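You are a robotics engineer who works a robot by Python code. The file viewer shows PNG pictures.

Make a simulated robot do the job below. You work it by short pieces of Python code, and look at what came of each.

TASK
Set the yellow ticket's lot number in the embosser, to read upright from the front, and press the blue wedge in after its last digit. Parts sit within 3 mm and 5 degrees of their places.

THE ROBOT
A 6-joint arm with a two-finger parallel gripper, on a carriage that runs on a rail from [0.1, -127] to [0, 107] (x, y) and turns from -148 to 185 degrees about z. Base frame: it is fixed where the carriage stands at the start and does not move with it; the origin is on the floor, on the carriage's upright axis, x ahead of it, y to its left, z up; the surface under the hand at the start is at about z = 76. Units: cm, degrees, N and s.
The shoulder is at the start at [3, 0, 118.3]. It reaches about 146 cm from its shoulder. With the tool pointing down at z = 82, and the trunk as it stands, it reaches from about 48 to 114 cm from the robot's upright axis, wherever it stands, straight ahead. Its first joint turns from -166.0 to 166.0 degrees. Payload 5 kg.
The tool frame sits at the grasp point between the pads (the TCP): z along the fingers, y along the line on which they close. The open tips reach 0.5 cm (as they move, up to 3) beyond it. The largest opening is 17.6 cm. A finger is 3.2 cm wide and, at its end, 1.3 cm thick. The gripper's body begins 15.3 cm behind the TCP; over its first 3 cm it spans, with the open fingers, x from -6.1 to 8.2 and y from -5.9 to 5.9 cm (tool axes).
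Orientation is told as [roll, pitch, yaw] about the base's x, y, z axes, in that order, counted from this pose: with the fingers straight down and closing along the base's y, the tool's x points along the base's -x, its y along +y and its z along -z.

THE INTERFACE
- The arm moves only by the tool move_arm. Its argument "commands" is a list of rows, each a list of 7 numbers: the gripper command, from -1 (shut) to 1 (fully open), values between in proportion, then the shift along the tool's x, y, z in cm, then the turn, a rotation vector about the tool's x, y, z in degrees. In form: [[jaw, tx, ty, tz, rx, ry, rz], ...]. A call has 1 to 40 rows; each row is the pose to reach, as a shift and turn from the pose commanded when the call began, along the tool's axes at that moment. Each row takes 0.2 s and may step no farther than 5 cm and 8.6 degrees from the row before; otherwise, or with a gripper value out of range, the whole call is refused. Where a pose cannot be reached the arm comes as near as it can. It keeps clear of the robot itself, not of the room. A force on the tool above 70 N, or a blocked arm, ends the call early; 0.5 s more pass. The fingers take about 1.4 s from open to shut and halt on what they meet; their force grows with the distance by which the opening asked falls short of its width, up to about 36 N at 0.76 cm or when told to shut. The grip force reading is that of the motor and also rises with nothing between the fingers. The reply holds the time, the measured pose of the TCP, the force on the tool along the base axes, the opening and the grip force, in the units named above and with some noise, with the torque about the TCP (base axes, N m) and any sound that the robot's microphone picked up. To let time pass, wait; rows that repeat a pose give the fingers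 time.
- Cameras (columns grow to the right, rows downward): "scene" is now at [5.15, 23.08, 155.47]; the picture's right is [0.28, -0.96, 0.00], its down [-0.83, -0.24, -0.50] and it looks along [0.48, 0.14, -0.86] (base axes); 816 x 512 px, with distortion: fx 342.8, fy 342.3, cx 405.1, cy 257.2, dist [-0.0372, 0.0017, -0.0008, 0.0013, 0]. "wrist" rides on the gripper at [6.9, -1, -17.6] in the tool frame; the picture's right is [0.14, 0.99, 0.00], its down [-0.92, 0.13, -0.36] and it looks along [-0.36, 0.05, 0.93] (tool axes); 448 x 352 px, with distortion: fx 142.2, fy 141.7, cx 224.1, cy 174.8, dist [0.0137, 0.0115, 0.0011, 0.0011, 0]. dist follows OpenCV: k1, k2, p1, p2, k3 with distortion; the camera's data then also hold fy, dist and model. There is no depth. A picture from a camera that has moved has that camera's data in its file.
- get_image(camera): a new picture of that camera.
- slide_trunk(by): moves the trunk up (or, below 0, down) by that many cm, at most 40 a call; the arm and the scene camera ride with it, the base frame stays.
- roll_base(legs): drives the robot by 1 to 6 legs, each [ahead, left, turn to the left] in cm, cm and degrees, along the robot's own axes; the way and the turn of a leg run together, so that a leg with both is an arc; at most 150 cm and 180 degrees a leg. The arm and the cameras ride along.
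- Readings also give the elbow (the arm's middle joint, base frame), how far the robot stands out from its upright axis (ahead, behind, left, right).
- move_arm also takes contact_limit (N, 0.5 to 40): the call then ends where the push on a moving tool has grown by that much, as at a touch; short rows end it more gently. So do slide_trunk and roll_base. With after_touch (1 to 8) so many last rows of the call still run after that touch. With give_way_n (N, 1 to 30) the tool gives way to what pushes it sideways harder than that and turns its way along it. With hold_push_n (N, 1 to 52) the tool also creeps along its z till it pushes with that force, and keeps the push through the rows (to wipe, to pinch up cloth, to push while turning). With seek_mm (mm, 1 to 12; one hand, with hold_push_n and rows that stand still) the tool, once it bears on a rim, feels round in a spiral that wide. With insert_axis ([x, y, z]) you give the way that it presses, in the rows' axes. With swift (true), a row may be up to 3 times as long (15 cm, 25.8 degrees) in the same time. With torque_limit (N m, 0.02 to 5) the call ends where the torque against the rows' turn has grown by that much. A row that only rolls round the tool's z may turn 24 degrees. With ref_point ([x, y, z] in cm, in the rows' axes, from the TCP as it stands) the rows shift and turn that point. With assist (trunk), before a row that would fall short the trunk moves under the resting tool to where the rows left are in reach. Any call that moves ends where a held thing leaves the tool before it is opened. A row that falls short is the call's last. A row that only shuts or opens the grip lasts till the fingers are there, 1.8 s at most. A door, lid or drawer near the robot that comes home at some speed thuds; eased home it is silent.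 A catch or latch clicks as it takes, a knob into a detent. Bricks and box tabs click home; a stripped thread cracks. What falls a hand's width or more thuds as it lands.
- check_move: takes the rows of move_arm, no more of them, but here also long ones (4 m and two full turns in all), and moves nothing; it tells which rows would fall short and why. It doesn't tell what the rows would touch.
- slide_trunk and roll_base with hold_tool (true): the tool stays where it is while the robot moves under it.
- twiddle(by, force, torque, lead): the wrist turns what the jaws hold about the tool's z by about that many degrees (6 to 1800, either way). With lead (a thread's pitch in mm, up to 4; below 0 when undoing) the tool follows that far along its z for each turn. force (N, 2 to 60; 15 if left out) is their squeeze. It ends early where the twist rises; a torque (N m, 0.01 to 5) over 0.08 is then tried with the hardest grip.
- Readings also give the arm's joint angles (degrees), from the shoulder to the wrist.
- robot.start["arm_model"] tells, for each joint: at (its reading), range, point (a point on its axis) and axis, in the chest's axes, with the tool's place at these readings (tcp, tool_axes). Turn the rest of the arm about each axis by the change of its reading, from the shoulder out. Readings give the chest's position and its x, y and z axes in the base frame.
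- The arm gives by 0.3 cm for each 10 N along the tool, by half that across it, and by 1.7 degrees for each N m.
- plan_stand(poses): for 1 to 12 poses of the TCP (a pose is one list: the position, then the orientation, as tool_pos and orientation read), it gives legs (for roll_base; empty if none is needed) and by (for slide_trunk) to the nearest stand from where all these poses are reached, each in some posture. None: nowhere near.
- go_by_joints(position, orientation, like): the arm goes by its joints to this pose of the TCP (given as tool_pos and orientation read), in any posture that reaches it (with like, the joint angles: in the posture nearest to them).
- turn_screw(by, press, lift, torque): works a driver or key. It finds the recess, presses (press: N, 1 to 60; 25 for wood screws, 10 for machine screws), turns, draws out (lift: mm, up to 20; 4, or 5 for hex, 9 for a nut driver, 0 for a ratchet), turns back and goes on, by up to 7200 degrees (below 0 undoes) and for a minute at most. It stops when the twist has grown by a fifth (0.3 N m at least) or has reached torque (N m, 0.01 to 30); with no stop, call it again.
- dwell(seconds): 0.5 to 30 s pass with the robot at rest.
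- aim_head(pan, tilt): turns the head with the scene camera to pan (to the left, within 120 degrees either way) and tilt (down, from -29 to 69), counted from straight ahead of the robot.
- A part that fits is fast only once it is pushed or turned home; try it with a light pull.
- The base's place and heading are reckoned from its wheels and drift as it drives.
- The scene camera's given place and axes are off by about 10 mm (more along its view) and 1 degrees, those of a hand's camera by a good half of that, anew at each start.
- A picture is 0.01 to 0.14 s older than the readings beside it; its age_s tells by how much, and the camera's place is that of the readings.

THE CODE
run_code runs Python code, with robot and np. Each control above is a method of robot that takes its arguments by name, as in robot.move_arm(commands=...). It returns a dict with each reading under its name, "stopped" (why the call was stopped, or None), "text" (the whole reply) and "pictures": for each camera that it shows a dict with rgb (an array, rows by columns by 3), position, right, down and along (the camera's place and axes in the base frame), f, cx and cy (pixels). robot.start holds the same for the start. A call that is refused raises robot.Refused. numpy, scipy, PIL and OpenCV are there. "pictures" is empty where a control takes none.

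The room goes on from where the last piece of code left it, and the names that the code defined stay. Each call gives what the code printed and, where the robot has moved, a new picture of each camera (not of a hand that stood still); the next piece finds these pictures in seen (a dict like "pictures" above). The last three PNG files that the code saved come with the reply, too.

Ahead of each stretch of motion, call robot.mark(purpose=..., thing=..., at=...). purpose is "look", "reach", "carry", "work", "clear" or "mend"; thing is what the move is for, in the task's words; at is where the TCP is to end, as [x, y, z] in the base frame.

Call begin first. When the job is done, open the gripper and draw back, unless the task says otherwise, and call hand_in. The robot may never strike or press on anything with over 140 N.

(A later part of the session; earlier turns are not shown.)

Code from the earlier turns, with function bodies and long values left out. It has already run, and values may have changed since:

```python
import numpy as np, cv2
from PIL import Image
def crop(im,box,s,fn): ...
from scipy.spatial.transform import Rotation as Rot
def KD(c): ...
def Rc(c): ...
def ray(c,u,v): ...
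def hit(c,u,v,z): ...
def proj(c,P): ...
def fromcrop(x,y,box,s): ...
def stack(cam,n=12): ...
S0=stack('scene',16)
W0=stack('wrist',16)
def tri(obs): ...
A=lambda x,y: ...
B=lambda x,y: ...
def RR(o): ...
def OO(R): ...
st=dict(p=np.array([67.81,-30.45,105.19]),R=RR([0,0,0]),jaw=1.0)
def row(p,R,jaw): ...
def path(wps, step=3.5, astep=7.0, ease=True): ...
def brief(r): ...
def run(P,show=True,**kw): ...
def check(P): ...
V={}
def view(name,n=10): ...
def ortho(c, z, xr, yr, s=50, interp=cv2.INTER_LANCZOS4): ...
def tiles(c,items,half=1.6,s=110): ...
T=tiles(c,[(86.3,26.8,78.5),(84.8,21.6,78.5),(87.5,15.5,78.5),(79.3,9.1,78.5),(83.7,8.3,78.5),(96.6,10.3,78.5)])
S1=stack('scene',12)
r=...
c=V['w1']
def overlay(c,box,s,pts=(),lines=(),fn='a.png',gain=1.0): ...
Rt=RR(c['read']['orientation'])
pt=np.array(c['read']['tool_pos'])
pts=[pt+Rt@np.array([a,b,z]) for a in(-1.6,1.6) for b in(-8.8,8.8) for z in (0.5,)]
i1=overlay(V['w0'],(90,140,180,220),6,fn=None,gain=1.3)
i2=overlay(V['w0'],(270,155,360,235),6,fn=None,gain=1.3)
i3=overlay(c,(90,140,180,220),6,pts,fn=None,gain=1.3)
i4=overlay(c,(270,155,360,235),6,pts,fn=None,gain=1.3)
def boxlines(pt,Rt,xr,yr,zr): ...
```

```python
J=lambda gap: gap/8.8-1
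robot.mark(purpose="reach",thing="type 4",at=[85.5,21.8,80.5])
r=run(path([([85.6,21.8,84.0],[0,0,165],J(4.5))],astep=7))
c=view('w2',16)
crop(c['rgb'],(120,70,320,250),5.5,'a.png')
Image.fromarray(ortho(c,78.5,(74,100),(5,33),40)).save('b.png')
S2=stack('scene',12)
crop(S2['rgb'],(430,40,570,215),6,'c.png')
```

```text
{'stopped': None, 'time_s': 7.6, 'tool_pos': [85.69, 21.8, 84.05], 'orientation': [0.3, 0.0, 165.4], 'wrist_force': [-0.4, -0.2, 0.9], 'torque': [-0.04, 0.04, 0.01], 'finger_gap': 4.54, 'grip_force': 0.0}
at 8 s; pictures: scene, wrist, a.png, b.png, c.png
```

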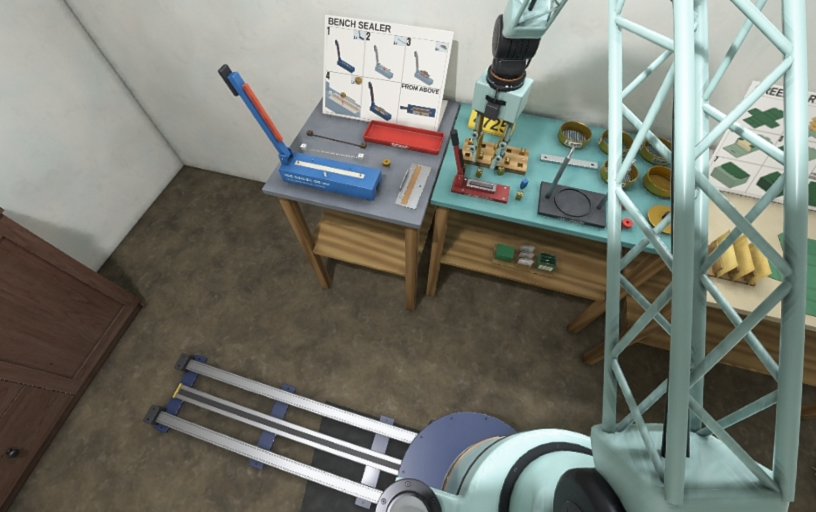

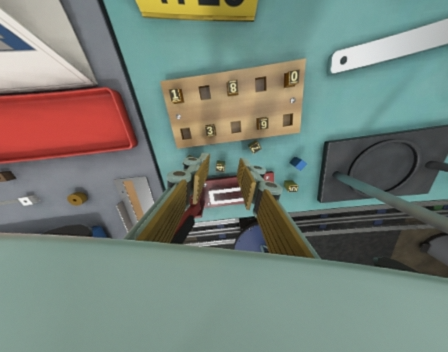

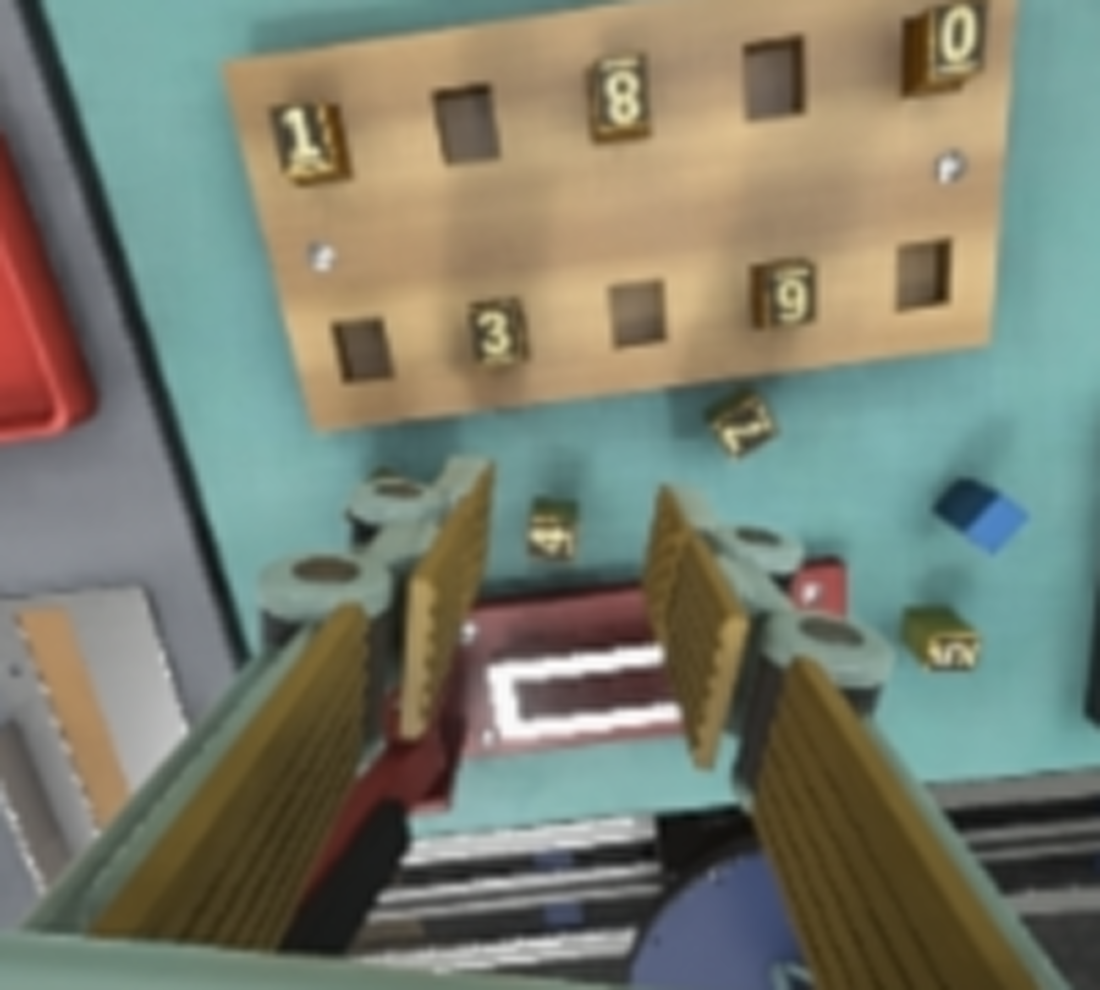

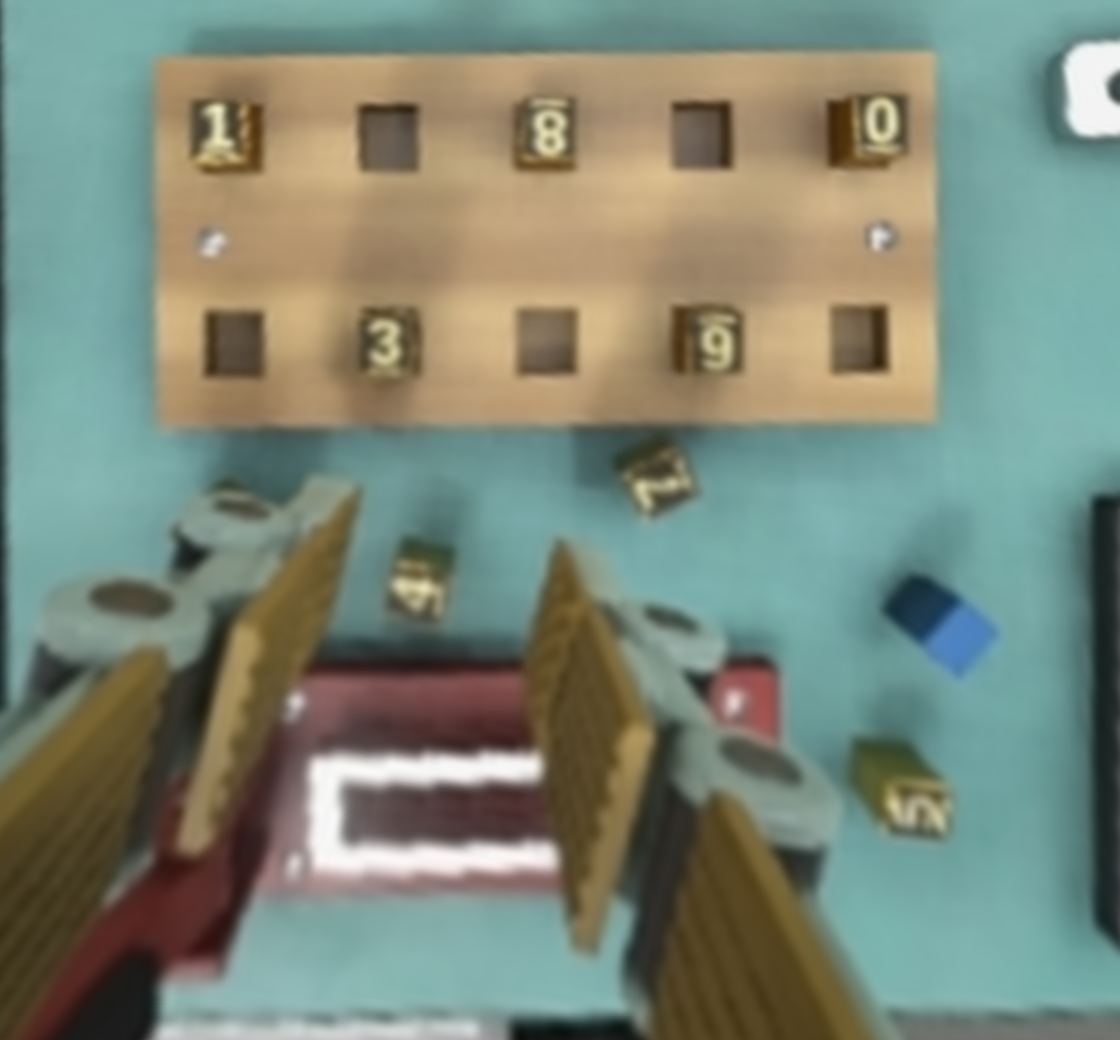

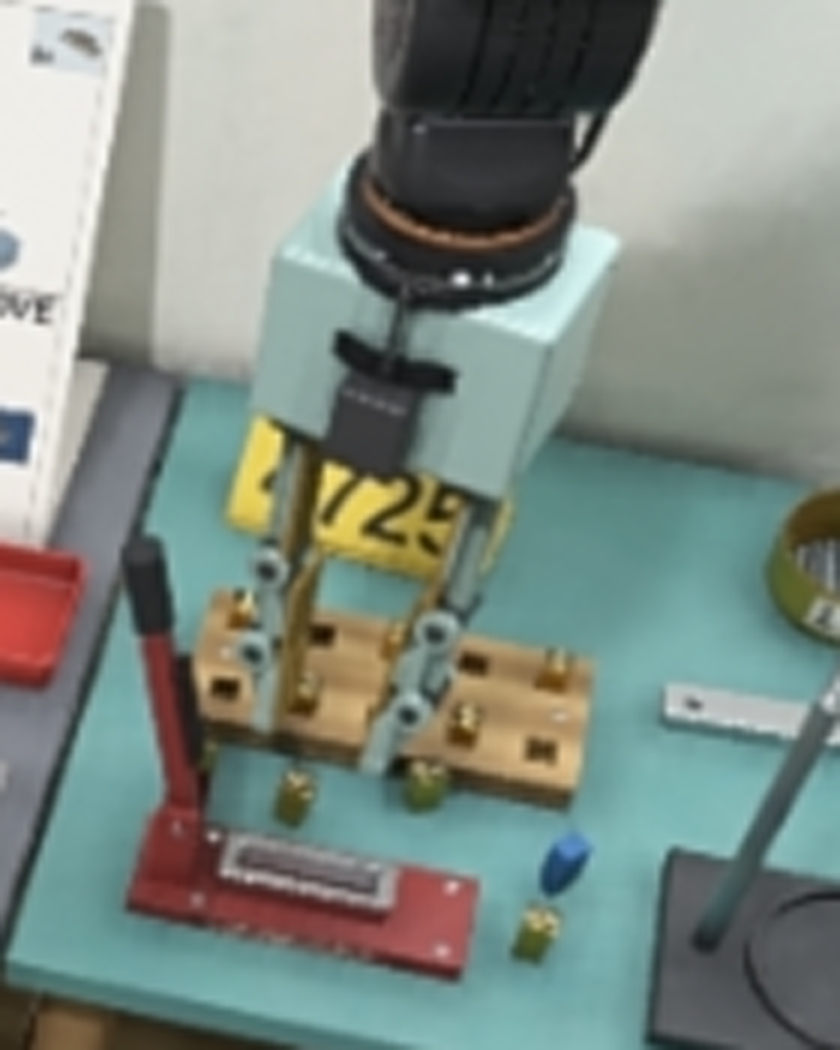

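```python
def grid(im,box,s,step=5):
    im=im.copy();x0,y0,x1,y1=box
    for u in range((x0//step+1)*step,x1,step):
        X=int((u-x0+.5)*s-.5); cv2.line(im,(X,0),(X,8),(255,0,0),1); cv2.putText(im,str(u),(X-12,20),0,0.35,(255,0,0),1) if u%(2*step)==0 else None
    for v in range((y0//step+1)*step,y1,step):
        Y=int((v-y0+.5)*s-.5); cv2.line(im,(0,Y),(8,Y),(255,0,0),1); cv2.putText(im,str(v),(10,Y+4),0,0.35,(255,0,0),1) if v%(2*step)==0 else None
    return im
overlay(V['w2'],(185,145,265,215),13,fn='a.png',gain=1.3)
overlay(V['w1'],(140,0,350,110),5,fn='b.png')
overlay(V['w2'],(300,10,448,220),5,fn='c.png')
c=V['w2'];print(c['position'],Rc(c))
```

```text
[ 92.64  21.07 101.5 ] [[-0.1177 -0.993   0.0048]
 [-0.9261  0.1115  0.3605]
 [-0.3585  0.0379 -0.9328]]
at 8 s; pictures: a.png, b.png, c.png
```

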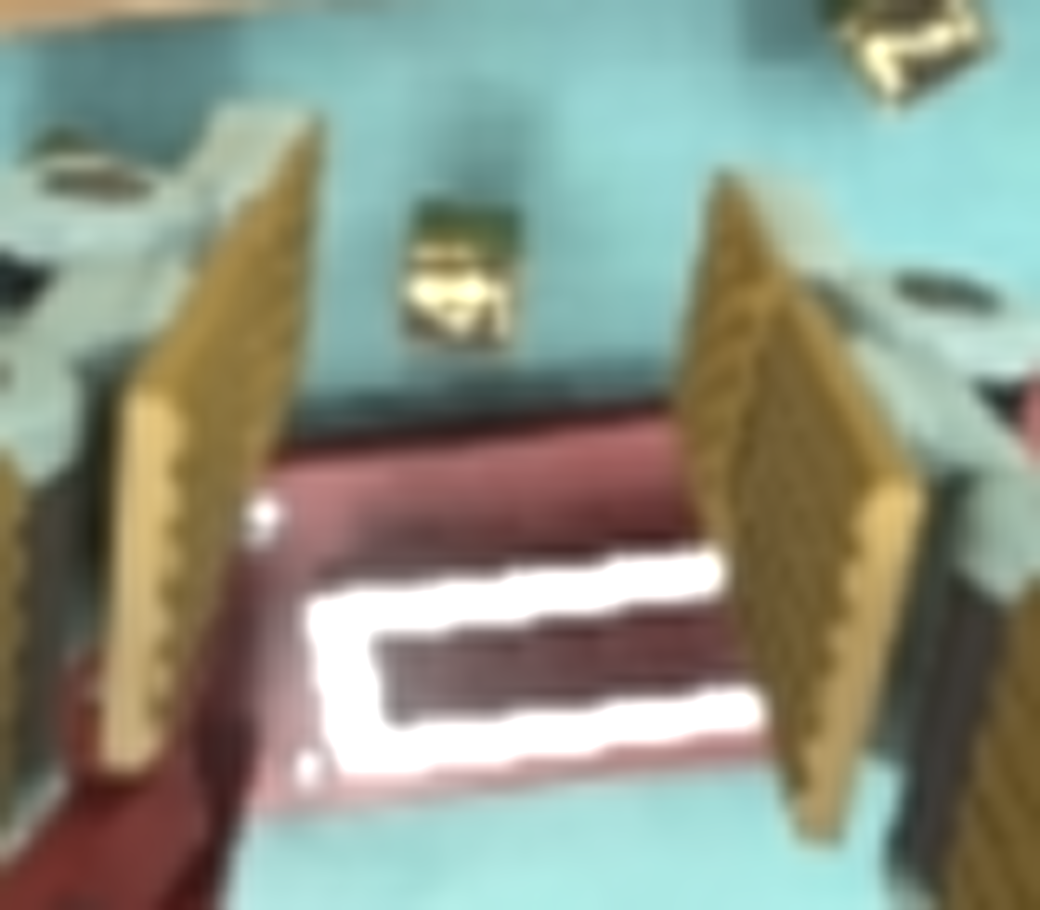

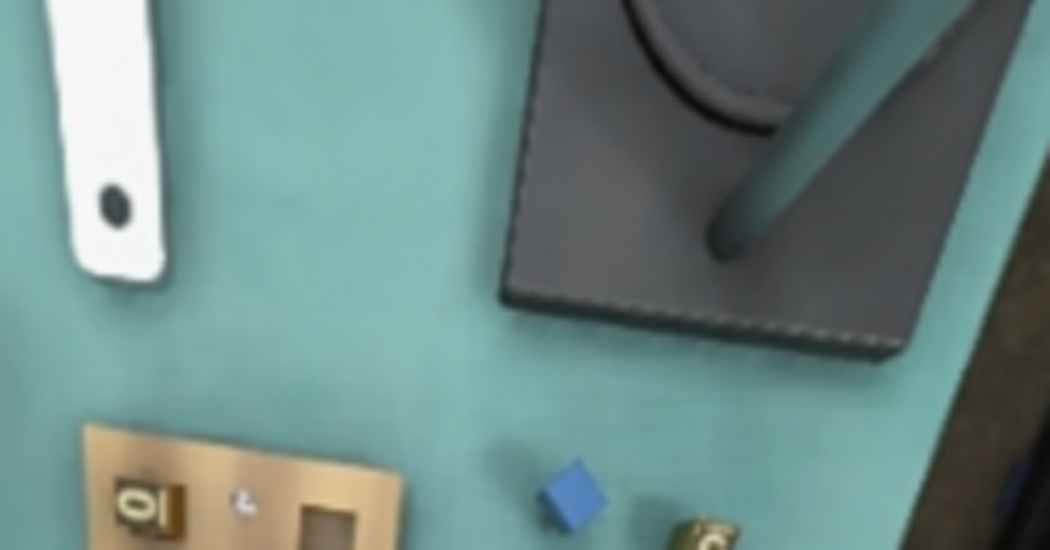

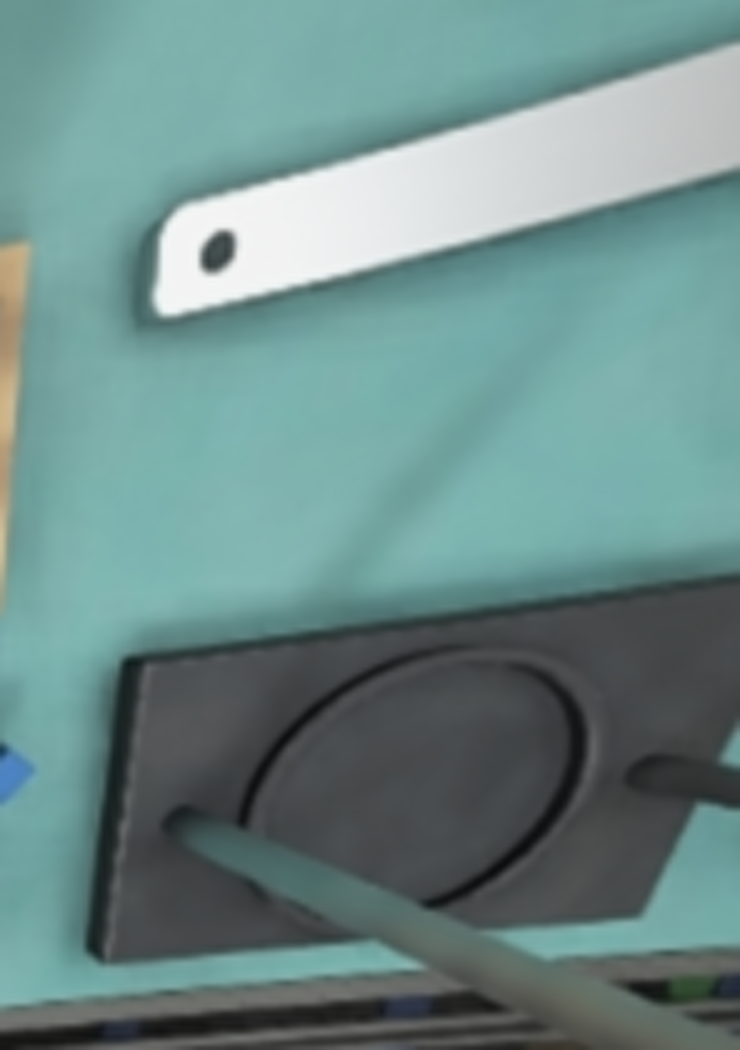

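```python
from scipy.optimize import least_squares
# nominal mount, from the start picture
M0=Rc(V['w0'])@RR([0,0,0]); U,_,Vt=np.linalg.svd(M0); M0=U@Vt      # rows: right, down, along in tool axes
m0=np.array([6.9,-1.0,-17.6])
for n,c in V.items():
    Rt=Rc(c).T@M0; pt=c['position']-Rt@m0
    print(n,pt.round(2),OO(Rt).round(2),c['read']['tool_pos'],c['read']['orientation'],c['cmd_p'])
def o2px(c,col,rw,z=78.5,x1=100,y1=33,s=40): return proj(c,[x1-rw/s,y1-col/s,z])[0]
OBS=[]
def add(n,view,uv,sig=0.3): OBS.append((n,view,np.array(uv,float),sig))
for n,p in dict(rBL=(203,78),rBR=(984,71),rFL=(208,449),rFR=(987,443),h1=(436,157),h2=(749,155),h3=(281,364),h4=(595,363),h5=(908,360),rs1=(257,263),rs2=(929,258),
    sBL=(347,735),sBR=(792,734),sFR=(793,893),sFL=(348,900),cBL=(349,774),cFL=(345,887),iBL=(381,800),iFL=(381,864),cBR=(679,773),cFR=(679,886),wedge=(991,652),t4=(458,611),t7=(702,499),t5=(956,830),d0=(908,132),d8=(577,148),d9=(744,361),d3=(411,358)).items(): add(n,'w1',o2px(V['w1'],*p))
for n,p in dict(rBL=(157,58),rBR=(935,51),rFL=(161,426),rFR=(937,421),h1=(388,137),h2=(702,135),h3=(235,344),h4=(547,342),h5=(860,339),rs1=(211,242),rs2=(881,237),
    sBL=(295,706),sBR=(735,702),sFL=(296,864),cBL=(310,758),cFL=(311,870),iBL=(341,783),iFL=(342,847),wedge=(960,638),t4=(416,595),t7=(659,482),t5=(920,808),d0=(881,124),d8=(549,134),d9=(716,347),d3=(384,344)).items(): add(n,'w2',o2px(V['w2'],*p))
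add('hole1','w1',fromcrop(115,205,(140,0),5)); add('hole1','w2',fromcrop(218,251,(300,10),5))
add('pBL','w1',fromcrop(506,288,(140,0),5),.5); add('pBL','w2',fromcrop(141,661,(300,10),5),.5)
add('pFL','w1',fromcrop(907,346,(140,0),5),.5); add('pFL','w2',fromcrop(106,963,(300,10),5),.5); add('pFL','w0',B(390,163)[1:],.6)
add('pFR','w2',fromcrop(642,917,(300,10),5),.5); add('pFR','w0',B(128,131)[1:],.5)
for n,p in dict(sFR=(526,215),sBR=(498,271),sFL=(703,237),hole1=(279,431),cFR=(578,238),cBR=(562,276),cFL=(698,252)).items(): add(n,'w0',B(*p)[1:],.4)
Cc=lambda x,y:fromcrop(x,y,(445,130),12)
for n,p in dict(sFR=(703,822),sBR=(722,693),sFL=(213,720),sBL=(245,594),rs1=(270,225),rs2=(938,353),h1=(461,188),h2=(766,248),h3=(271,297),h4=(584,357),h5=(902,420),wedge=(962,613),t5=(902,757),t4=(415,484),t7=(677,464),rBR=(1005,243),rFR=(972,497)).items(): add(n,'s0',Cc(*p),.35)
add('hole1','s0',A(527,187)[1:]); add('pFL','s0',A(492,455)[1:],.6); add('pFR','s0',A(828,518)[1:],.6)
FING=[('o',+1,-1,fromcrop(414,72,(90,140),6)),('o',-1,-1,fromcrop(422,200,(90,140),6)),('o',+1,1,fromcrop(652-540,82,(270,155),6)),('o',-1,1,fromcrop(614-540,197,(270,155),6)),
      ('c',+1,-1,fromcrop(324,115,(185,145),13)),('c',+1,1,fromcrop(718,172,(185,145),13)),('c',-1,1,fromcrop(673,400,(185,145),13))]
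CAL=dict(dm=np.zeros(3),dr=np.zeros(3))
def toolpose(c):
    Rt=Rc(c).T@M0; U,_,Vt=np.linalg.svd(Rt); Rt=U@Vt
    return np.array(c['position'])-Rt@m0,Rt
def mkcam(c,pt,Rt,dm,dr):
    d={k:v for k,v in c.items()}; R=Rot.from_rotvec(dr,degrees=True).as_matrix()@M0@Rt.T
    d.update(position=pt+Rt@(m0+dm),right=R[0],down=R[1],along=R[2],pt=pt,Rt=Rt); return d
def scam(c,dp,dr):
    d=dict(c);R=Rot.from_rotvec(dr,degrees=True).as_matrix()@Rc(c); d.update(position=c['position']+dp,right=R[0],down=R[1],along=R[2]);return d
PT={}
def BA(verbose=True):
    global C,FP,cov
    views=sorted({o[1] for o in OBS if o[1]!='s0'}); 
    names=sorted({o[0] for o in OBS if sum(p[0]==o[0] for p in OBS)>1})
    for n in names:
        if n not in PT:
            o=[o for o in OBS if o[0]==n and o[1]!='s0'][0]; PT[n]=hit(V[o[1]],*o[2],77.5)
    TP={v:toolpose(V[v]) for v in views}
    def unpack(x):
        C={}
        for i,v in enumerate(views):
            e=x[15+6*i:21+6*i]; pt,Rt=TP[v]
            C[v]=mkcam(V[v],pt+e[:3],Rot.from_rotvec(e[3:],degrees=True).as_matrix()@Rt,x[:3],x[3:6])
        C['s0']=scam(S0,x[6:9],x[9:12])
        return C,dict(zip(names,x[15+6*len(views):].reshape(-1,3)))
    def res(x):
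        C,P=unpack(x);r=[]
        for n,v,uv,s in OBS:
            if n in P: r+=list((proj(C[v],P[n])[0]-uv)/s)
        ct=mkcam(V['w0'],np.zeros(3),np.eye(3),x[:3],x[3:6])
        for k,a,b,uv in FING:
            r+=list((proj(ct,[a*x[12],b*(8.8 if k=='o' else 2.26),x[13] if k=='o' else x[14]])[0]-uv)/0.4)
        r+=list(x[:3]/0.5)+list(x[3:6]/0.6)+list(x[6:9]/1.0)+list(x[9:12]/1.0)+[(x[12]-1.5)/.15,(x[13]-.5)/.1,(x[14]-2.8)/.3]
        for i in range(len(views)): r+=list(x[15+6*i:18+6*i]/0.05)+list(x[18+6*i:21+6*i]/0.1)
        return np.array(r)
    x0=np.r_[CAL['dm'],CAL['dr'],np.zeros(6),1.5,.5,2.8,np.zeros(6*len(views)),np.ravel([PT[n] for n in names])]
    s=least_squares(res,x0,loss='soft_l1',f_scale=1.5); x=s.x; C,P=unpack(x); PT.update(P)
    sd=np.sqrt(np.diag(np.linalg.inv(s.jac.T@s.jac))); CAL.update(dm=x[:3],dr=x[3:6],sp=x[6:9],sr=x[9:12]); FP=x[12:15]
    if verbose:
        print('rms',np.sqrt(np.mean(s.fun**2)).round(2),'mount',x[:6].round(2),'sd',sd[:6].round(2),'scene',x[6:12].round(2),'fing',x[12:15].round(2),sd[12:15].round(2))
        for i,v in enumerate(views): print(v,x[15+6*i:21+6*i].round(2))
        for i,n in enumerate(names): print(n,P[n].round(2),sd[15+6*len(views)+3*i:][:3].round(2),[(v,np.linalg.norm(proj(C[v],P[n])[0]-uv).round(1).item()) for m,v,uv,_ in OBS if m==n])
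BA()
```

```text
w0 [ 67.89 -30.5  105.02] [-0.  0.  0.] [67.83, -30.43, 105.21] [0.0, -0.1, 0.0] [ 67.81 -30.45 105.19]
w1 [86.81 18.69 85.09] [-7.000e-02  2.300e-01  9.012e+01] [86.84, 18.75, 85.16] [0.1, 0.3, 89.9] [87. 19. 85.]
w2 [85.72 21.77 83.89] [2.2000e-01 1.0000e-01 1.6539e+02] [85.69, 21.8, 84.05] [0.3, 0.0, 165.4] [85.6 21.8 84. ]
rms 0.54 mount [-0.26  0.15 -0.52  0.35 -0.05 -0.19] sd [0.07 0.06 0.11 0.19 0.13 0.14] scene [-0.6  -0.5  -0.09 -0.29  0.33 -0.26] fing [1.5  0.5  2.98] [0.03 0.1  0.17]
w0 [-0.01  0.    0.   -0.01  0.03  0.07]
w1 [-0.    0.04 -0.01  0.02 -0.    0.03]
w2 [ 0.02 -0.04  0.01 -0.02  0.   -0.06]
cBL [80.11 25.33 78.01] [0.12 0.1  0.27] [('w1', 0.1), ('w2', 0.1)]
cBR [80.26 16.62 78.39] [0.09 0.08 0.25] [('w1', 0.1), ('w0', 0.3)]
cFL [77.19 25.34 78.02] [0.1  0.09 0.22] [('w1', 0.4), ('w2', 0.2), ('w0', 1.2)]
cFR [77.27 16.66 78.14] [0.1  0.08 0.23] [('w1', 0.0), ('w0', 0.1)]
d0 [96.49 10.72 78.85] [0.08 0.08 0.22] [('w1', 0.3), ('w2', 0.2)]
d3 [90.94 23.3  78.72] [0.06 0.09 0.26] [('w1', 0.2), ('w2', 0.2)]
d8 [96.26 19.09 78.66] [0.08 0.07 0.24] [('w1', 0.2), ('w2', 0.2)]
d9 [90.84 14.86 78.67] [0.06 0.06 0.23] [('w1', 0.2), ('w2', 0.2)]
h1 [96.43 23.26 77.43] [0.08 0.08 0.22] [('w1', 0.2), ('w2', 0.2), ('s0', 0.2)]
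h2 [96.45 14.88 77.4 ] [0.08 0.07 0.21] [('w1', 0.1), ('w2', 0.1), ('s0', 0.1)]
h3 [90.91 27.41 77.4 ] [0.06 0.09 0.21] [('w1', 0.1), ('w2', 0.1), ('s0', 0.1)]
h4 [90.93 19.03 77.38] [0.06 0.07 0.2 ] [('w1', 0.1), ('w2', 0.1), ('s0', 0.1)]
h5 [90.98 10.65 77.38] [0.06 0.07 0.2 ] [('w1', 0.1), ('w2', 0.1), ('s0', 0.1)]
hole1 [97.89  2.94 76.45] [0.09 0.11 0.19] [('w1', 0.0), ('w2', 0.1), ('w0', 0.4), ('s0', 0.3)]
iBL [79.41 24.53 77.92] [0.12 0.1  0.27] [('w1', 0.1), ('w2', 0.1)]
iFL [77.75 24.51 77.98] [0.13 0.1  0.27] [('w1', 0.1), ('w2', 0.1)]
pBL [86.31  3.2  76.51] [0.08 0.16 0.34] [('w1', 0.1), ('w2', 0.1)]
pFL [74.13  3.23 76.97] [0.12 0.1  0.21] [('w1', 0.2), ('w2', 0.3), ('w0', 0.8), ('s0', 0.7)]
pFR [ 74.32 -15.34  77.18] [0.14 0.15 0.19] [('w2', 0.1), ('w0', 0.7), ('s0', 1.4)]
rBL [98.53 29.4  77.51] [0.12 0.15 0.32] [('w1', 0.0), ('w2', 0.0)]
rBR [98.71  8.59 77.27] [0.09 0.09 0.21] [('w1', 0.1), ('w2', 0.1), ('s0', 0.2)]
rFL [88.69 29.45 77.28] [0.07 0.14 0.3 ] [('w1', 0.1), ('w2', 0.1)]
rFR [88.76  8.54 77.31] [0.06 0.08 0.2 ] [('w1', 0.1), ('w2', 0.1), ('s0', 0.1)]
rs1 [93.63 28.02 77.43] [0.07 0.1  0.21] [('w1', 0.0), ('w2', 0.0), ('s0', 0.2)]
rs2 [93.7  10.08 77.38] [0.07 0.08 0.2 ] [('w1', 0.0), ('w2', 0.1), ('s0', 0.4)]
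sBL [80.84 26.02 76.69] [0.08 0.08 0.2 ] [('w1', 0.1), ('w2', 0.2), ('s0', 0.2)]
sBR [80.87 13.82 76.68] [0.07 0.06 0.18] [('w1', 0.3), ('w2', 0.2), ('w0', 0.7), ('s0', 0.1)]
sFL [76.39 26.   76.78] [0.1  0.08 0.2 ] [('w1', 0.4), ('w2', 0.6), ('w0', 0.6), ('s0', 0.2)]
sFR [76.49 13.78 76.74] [0.08 0.07 0.19] [('w1', 0.0), ('w0', 0.2), ('s0', 0.2)]
t4 [84.39 22.51 78.04] [0.06 0.07 0.2 ] [('w1', 0.4), ('w2', 0.2), ('s0', 0.2)]
t5 [78.7   9.43 78.06] [0.08 0.07 0.19] [('w1', 0.2), ('w2', 0.3), ('s0', 0.2)]
t7 [87.27 16.12 77.8 ] [0.06 0.06 0.19] [('w1', 0.2), ('w2', 0.2), ('s0', 0.1)]
wedge [83.39  8.61 78.56] [0.06 0.07 0.19] [('w1', 0.1), ('w2', 0.1), ('s0', 0.1)]
at 8 s; pictures: none, as the robot has not moved
```

```python
def cal(c):
    pt,Rt=toolpose(c); return mkcam(c,pt,Rt,CAL['dm'],CAL['dr'])
def rect(cx,cy,z,w,d,yaw):
    a=np.radians(yaw);u=np.array([np.cos(a),np.sin(a)]);r=np.array([np.sin(a),-np.cos(a)])
    return np.array([[*(np.array([cx,cy])+i*d/2*u+j*w/2*r),z] for i,j in [(1,-1),(1,1),(-1,1),(-1,-1),(1,-1)]])
def tbox(cx,cy,z0,z1,w,d,yaw):
    a=rect(cx,cy,z0,w,d,yaw);b=rect(cx,cy,z1,w,d,yaw);return [a,b]+[np.array([a[i],b[i]]) for i in range(4)]
def patch(c,P,lines=(),h=12,s=14,gain=1.2):
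    u,v=np.round(proj(c,P)[0]).astype(int); return overlay(c,(u-h,v-h,u+h,v+h),s,(),lines,None,gain)
Ty={'4':(84.39,22.51,78),'7':(87.27,16.12,115),'5':(78.7,9.43,85)}
rows=[]
for v in ('w1','w2','s0'):
    rows.append(np.hstack([patch(C[v],[x,y,77.2],tbox(x,y,75.9,78.05,1.3,1.5,a),h=12 if v!='s0' else 8,s=14 if v!='s0' else 21) for x,y,a in Ty.values()]))
Image.fromarray(np.vstack(rows)).save('a.png')
Image.fromarray(np.vstack([ortho(C[v],78.0,(75.5,82),(14,29),65)[:420,:970] for v in ('w1','w2')])).save('b.png')
Image.fromarray(np.vstack([np.hstack([patch(C[v],P,h=12 if v!='s0' else 8,s=14 if v!='s0' else 21) for v in ('w1','w2','s0')]) for P in ([83.4,8.6,77.5],[86,27.3,77.3])])).save('c.png')
```

```text
at 8 s; pictures: a.png, b.png, c.png
```

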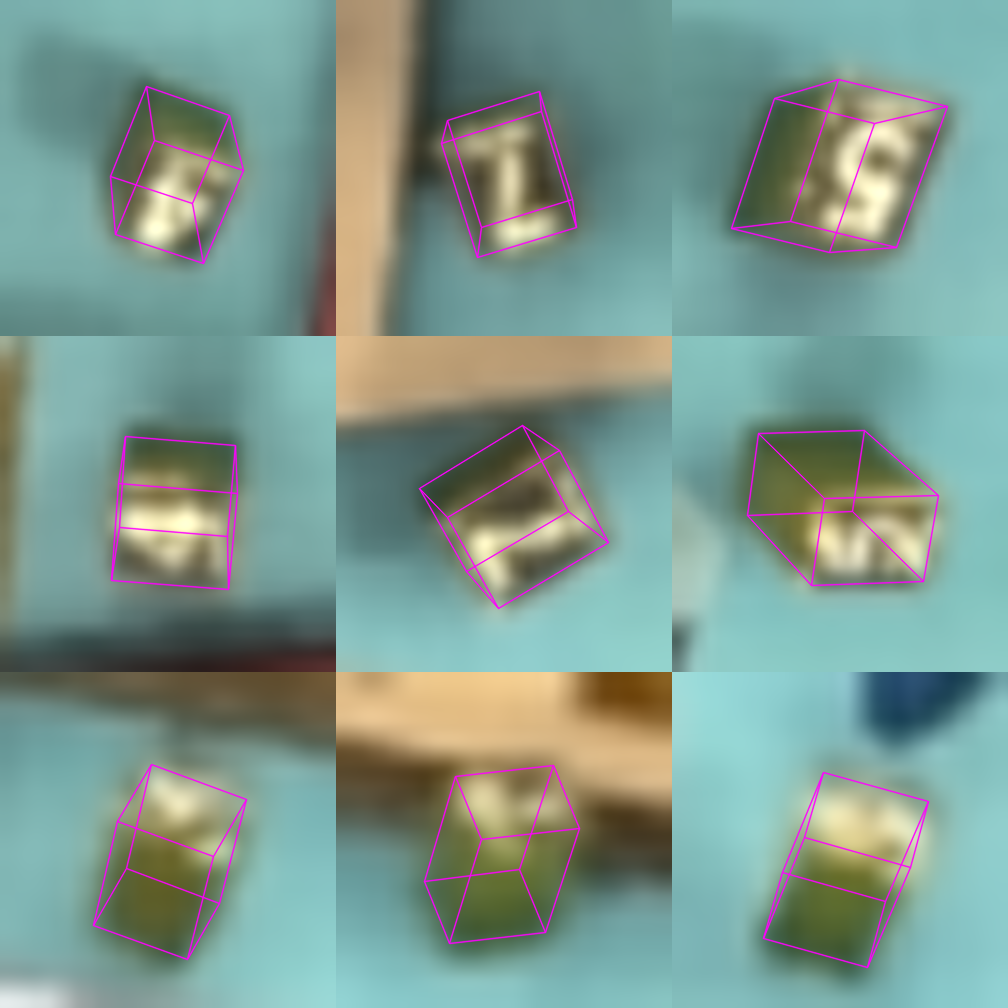

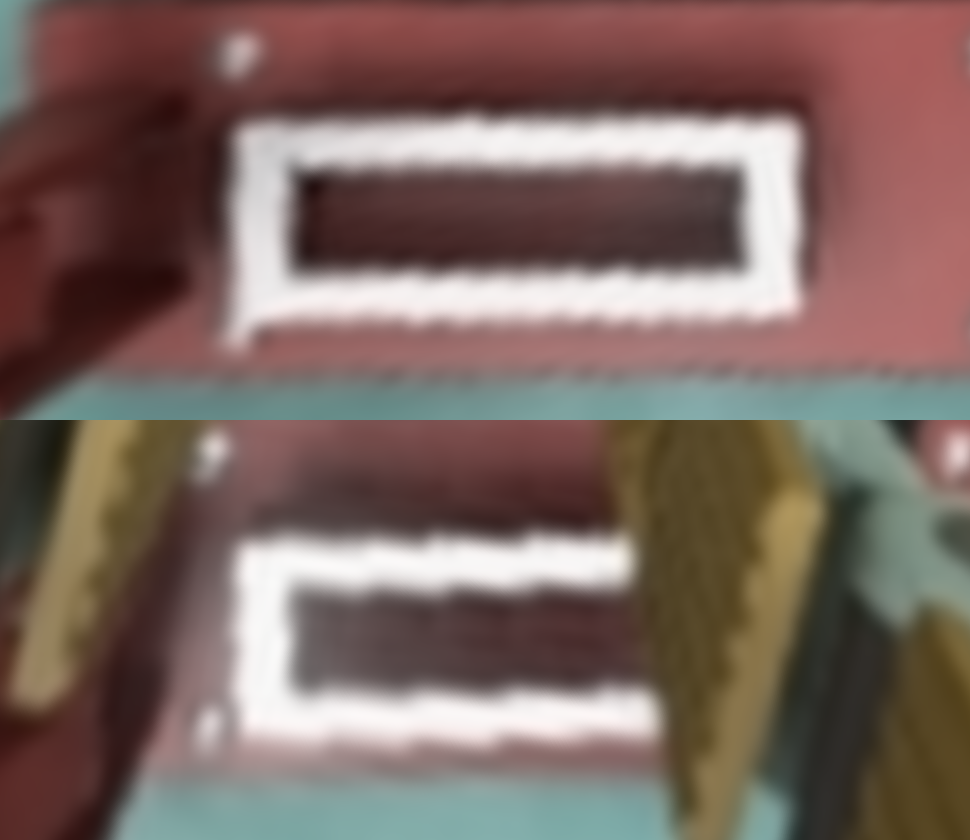

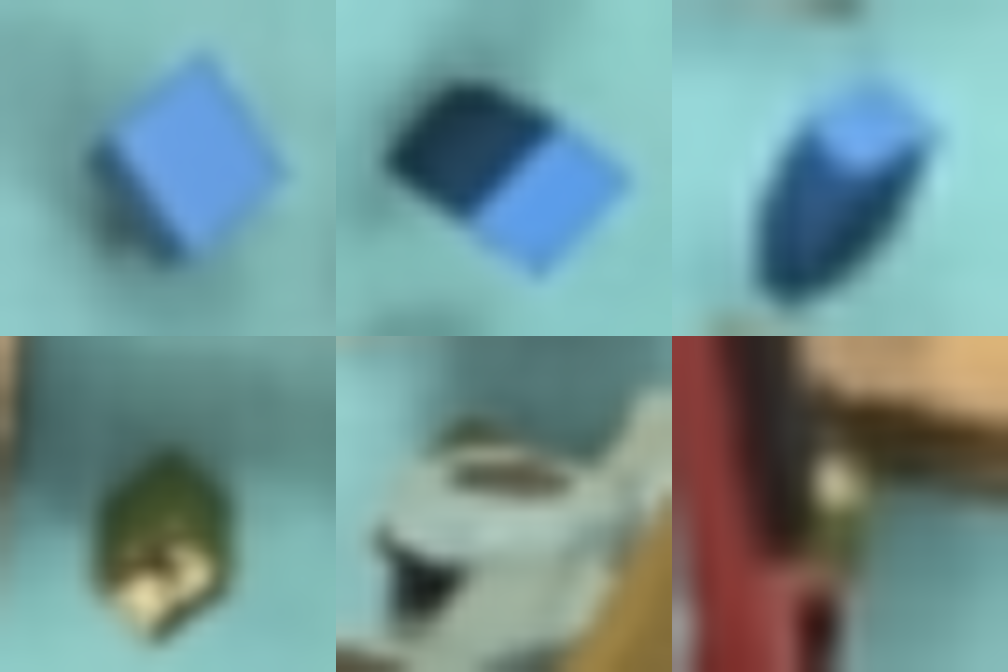

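```python
from scipy.ndimage import gaussian_filter, map_coordinates
from scipy.optimize import minimize
SS=6
def faces_of(a,b):
    # a: bottom ring (4), b: top ring (4)
    return [b[:4]]+[np.array([a[i],a[(i+1)%4],b[(i+1)%4],b[i]]) for i in range(4)]
def polymask(uv,box):
    x0,y0,x1,y1=box
    X,Y=np.meshgrid(x0-.5+(np.arange((x1-x0)*3)+.5)/3,y0-.5+(np.arange((y1-y0)*3)+.5)/3)
    ar=np.sum(uv[:,0]*np.roll(uv[:,1],-1)-uv[:,1]*np.roll(uv[:,0],-1)); m=np.ones_like(X)
    for p,q in zip(uv,np.roll(uv,-1,0)):
        e=q-p;L=np.linalg.norm(e)+1e-9
        m*=np.clip(np.sign(ar)*(e[0]*(Y-p[1])-e[1]*(X-p[0]))/L*3+.5,0,1)
    return m
def down(m,sig): 
    m=gaussian_filter(m,sig*3,mode='nearest'); return m[1::3,1::3]
def solid_res(c,F,box,sig=0.8):
    cen=np.mean(np.vstack(F),0); Ms=[]
    for f in F:
        n=np.cross(f[1]-f[0],f[2]-f[0]); n*=np.sign(n@(f.mean(0)-cen))
        if n@(c['position']-f.mean(0))>0: Ms.append(polymask(proj(c,f),box))
    x0,y0,x1,y1=box; I=c['avg'][y0:y1,x0:x1].astype(float)
    al=np.clip(np.sum(Ms,0),0,1)
    return I,[down(m,sig) for m in Ms],down(al,sig)
def fit_res(c,F,box,kind='type'):
    I,Ms,al=solid_res(c,F,box)
    if kind=='type': s=(I[...,2]-I[...,0])/(I.sum(2)**0.5)
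    else: s=(I[...,2]-I[...,1])/(I.sum(2)**0.5)
    h,w=s.shape;Y,X=np.mgrid[-1:1:h*1j,-1:1:w*1j]
    B_=[m.ravel() for m in Ms]+[((1-al)*b).ravel() for b in (1+0*X,X,Y,X*Y,X*X,Y*Y)]
    A_=np.array(B_).T; k=np.linalg.solve(A_.T@A_+1e-3*np.eye(A_.shape[1]),A_.T@s.ravel())
    r=A_@k-s.ravel()
    return r/(1+0.7*Ms[0].ravel()*(kind=='type'))
def pbox(c,P,h):
    u,v=np.round(proj(c,P)[0]).astype(int);return (u-h,v-h,u+h+1,v+h+1)
jobs={'4':[('w1',9),('w2',9),('s0',7)],'5':[('w1',11),('w2',10),('s0',7)],'7':[('w1',6),('w2',8)],'2':[('w1',10)]}
Ty['2']=(86.0,27.6,-130)
BX={(k,v):pbox(C[v],[Ty[k][0],Ty[k][1],77.1],h) for k in jobs for v,h in jobs[k]}
def rr(x):
    r=[]
    for i,k in enumerate(jobs):
        cx,cy,a=x[4+3*i:7+3*i]; F=faces_of(rect(cx,cy,x[2],x[0],x[1],a),rect(cx,cy,x[3],x[0],x[1],a))
        for v,h in jobs[k]: r+=list(fit_res(C[v],F,BX[k,v]))
    return np.array(r+[(x[2]-75.9)*5])
x0=np.r_[1.4,1.6,75.9,78.1,np.ravel([Ty[k] for k in jobs])]
s=least_squares(rr,x0,diff_step=None,x_scale=np.r_[[.1]*4,[.1,.1,5]*4]); print(s.x[:4].round(2),s.x[4:].reshape(-1,3).round(2),list(jobs))
TyF={k:s.x[4+3*i:7+3*i] for i,k in enumerate(jobs)}; DIM=s.x[:4]
# channel edges
def edges(c,z):
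    out={}
    o=ortho(c,z,(75.5,82),(14,29),50,cv2.INTER_CUBIC).astype(float)[...,1]
    def cross(p,base):
        m=p.max();res=[]
        for i in range(len(p)-1):
            th=(m+base)/2
            if (p[i]-th)*(p[i+1]-th)<0: res.append(i+(th-p[i])/(p[i+1]-p[i]))
        return np.array(res)
    for y0,y1 in((24,22.5),(22.5,21),(21,19.5),(19.5,18)):
        p=o[:,int((29-y0)*50):int((29-y1)*50)].mean(1); print('  x edges',y0,(82-cross(p,70)/50).round(2))
    p=o[int((82-79.1)*50):int((82-78.1)*50)].mean(0); print('  y edges',(29-cross(p,70)/50).round(2))
for v in('w1','w2'): print(v);edges(C[v],78.0)
print('s0');edges(C['s0'],78.0)
```

```text
[ 1.26  1.58 75.94 78.09] [[  84.43   22.51   74.45]
 [  78.67    9.43   81.52]
 [  87.23   16.07  115.42]
 [  86.04   27.95 -129.23]] ['4', '5', '7', '2']
w1
  x edges 24 [80.09 79.47 77.76 77.06]
  x edges 22.5 [80.13 79.47 77.77 77.05]
  x edges 21 [80.13 79.46 77.79 77.06 75.84]
  x edges 19.5 [80.15 79.48 77.8  77.04 76.  ]
  y edges [25.37 24.63 17.54 16.72]
w2
  x edges 24 [80.13 79.4  77.81 76.96 76.28]
  x edges 22.5 [80.13 79.42 77.79 77.01 76.35]
  x edges 21 [80.16 79.47 77.8  77.08 76.23]
  x edges 19.5 [77.8  77.09 76.45]
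  y edges [25.46 24.49]
s0
  x edges 24 [80.48 79.46 77.94 77.17]
  x edges 22.5 [81.27 79.4  77.94 77.14]
  x edges 21 [79.39 77.94 77.17]
  x edges 19.5 [79.41 77.93 77.19]
  y edges [25.29 24.55 17.54 16.62]
at 8 s; pictures: none, as the robot has not moved
```

```python
def rdir(a): a=np.radians(a); return np.array([np.sin(a),-np.cos(a),0])
def now():
    c=robot.get_image(camera='wrist')['pictures']['wrist']; pt,Rt=toolpose(c)
    print('actual',pt.round(2),OO(Rt).round(2),'cmd',st['p'].round(2),OO(st['R']).round(2)); return pt,Rt
g=np.array([84.43,22.51,80.3])+0.85*rdir(76)
robot.mark(purpose="reach",thing="type 4",at=g.round(2).tolist())
r=run(path([(g+[0,0,1.6],[0,0,165.8],J(3.2)),(g,[0,0,165.8],J(3.0))],step=1.5))
now(); c=cal(view('w3',12))
x,y,a=TyF['4']
overlay(c,(190,145,260,205),14,(),tbox(x,y,75.94,78.09,1.28,1.6,a),'a.png',1.2)
S3=stack('scene',8); crop(S3['rgb'],(450,135,520,200),12,'b.png')
```

```text
{'stopped': None, 'time_s': 8.7, 'tool_pos': [85.26, 22.29, 80.26], 'orientation': [-0.2, -0.3, 165.6], 'wrist_force': [-0.1, 0.2, 0.3], 'torque': [-0.02, 0.02, -0.01], 'finger_gap': 3.04, 'grip_force': 0.0}
actual [85.34 22.19 80.28] [-1.4000e-01 -3.3000e-01  1.6569e+02] cmd [85.25 22.3  80.3 ] [  0.    0.  165.8]
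at 9 s; pictures: scene, wrist, a.png, b.png
```

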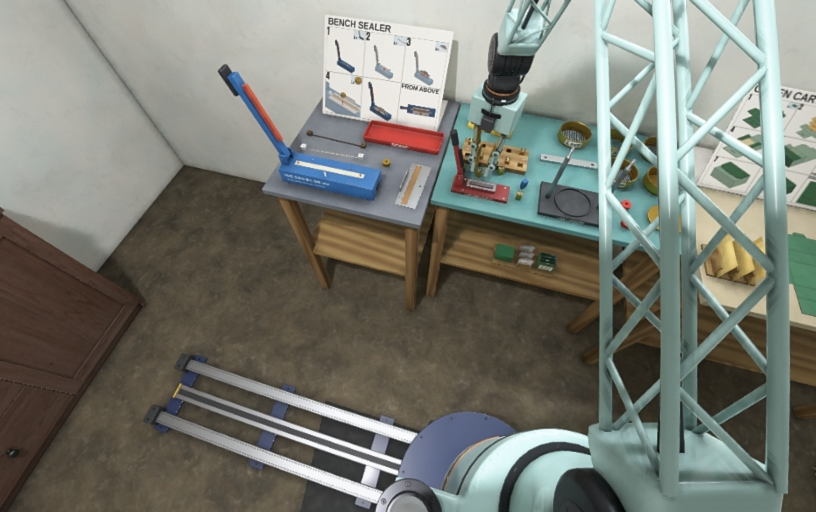

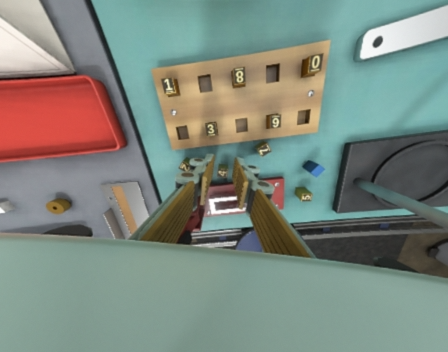

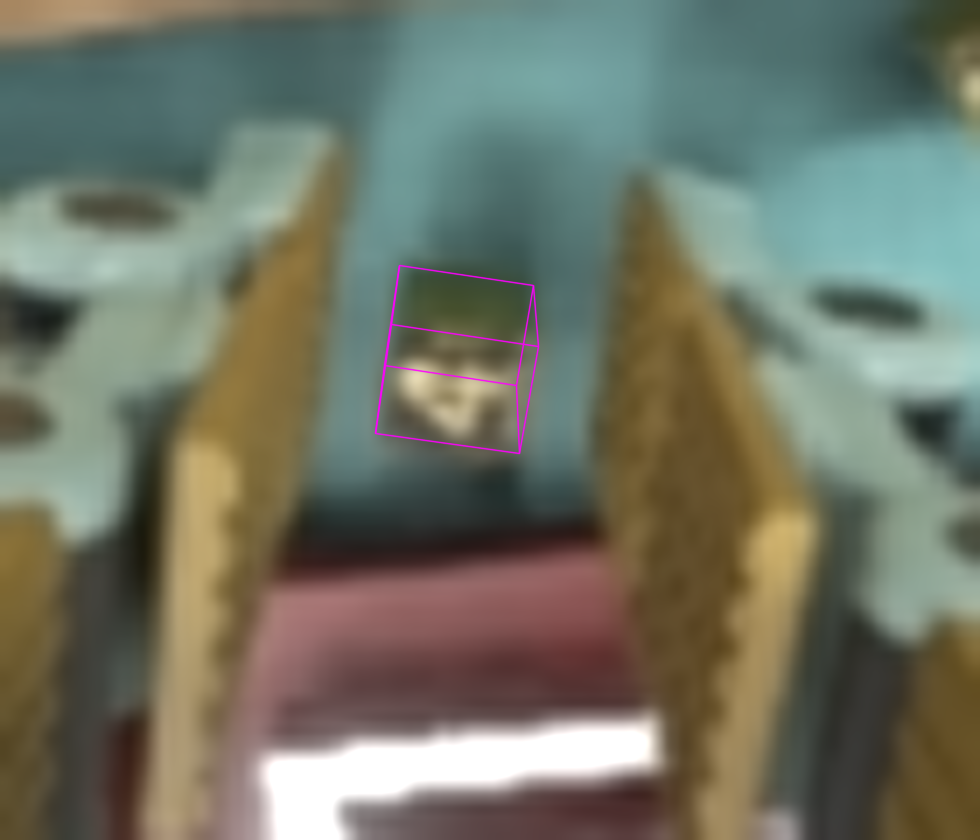

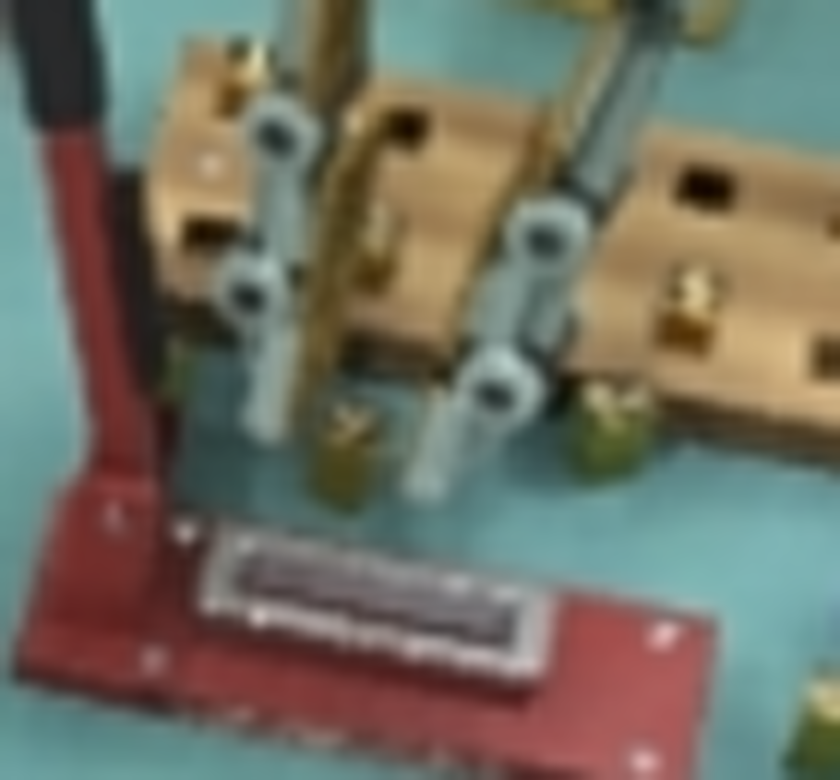

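```python
def cs(S): return scam(S,CAL['sp'],CAL['sr'])
def padlines(c,gap,zt=3.0,w=1.5,th=1.3):
    L=[]
    for b in(-1,1):
        L+=boxlines(c['pt'],c['Rt'],(-w,w),(b*gap/2,b*(gap/2+th)),(zt,zt-2.5))
    return L
overlay(cs(S3),(460,150,500,190),22,(),padlines(c,3.04)+tbox(x,y,75.94,78.09,1.28,1.6,a),'a.png',1.2)
overlay(c,(190,145,260,205),14,(),padlines(c,3.04),'b.png',1.2)
Image.fromarray(np.hstack([ortho(c,78.1,(84,88),(26,30),120),ortho(C['w1'],78.1,(84,88),(26,30),120)])).save('c.png')
```

```text
at 9 s; pictures: a.png, b.png, c.png
```

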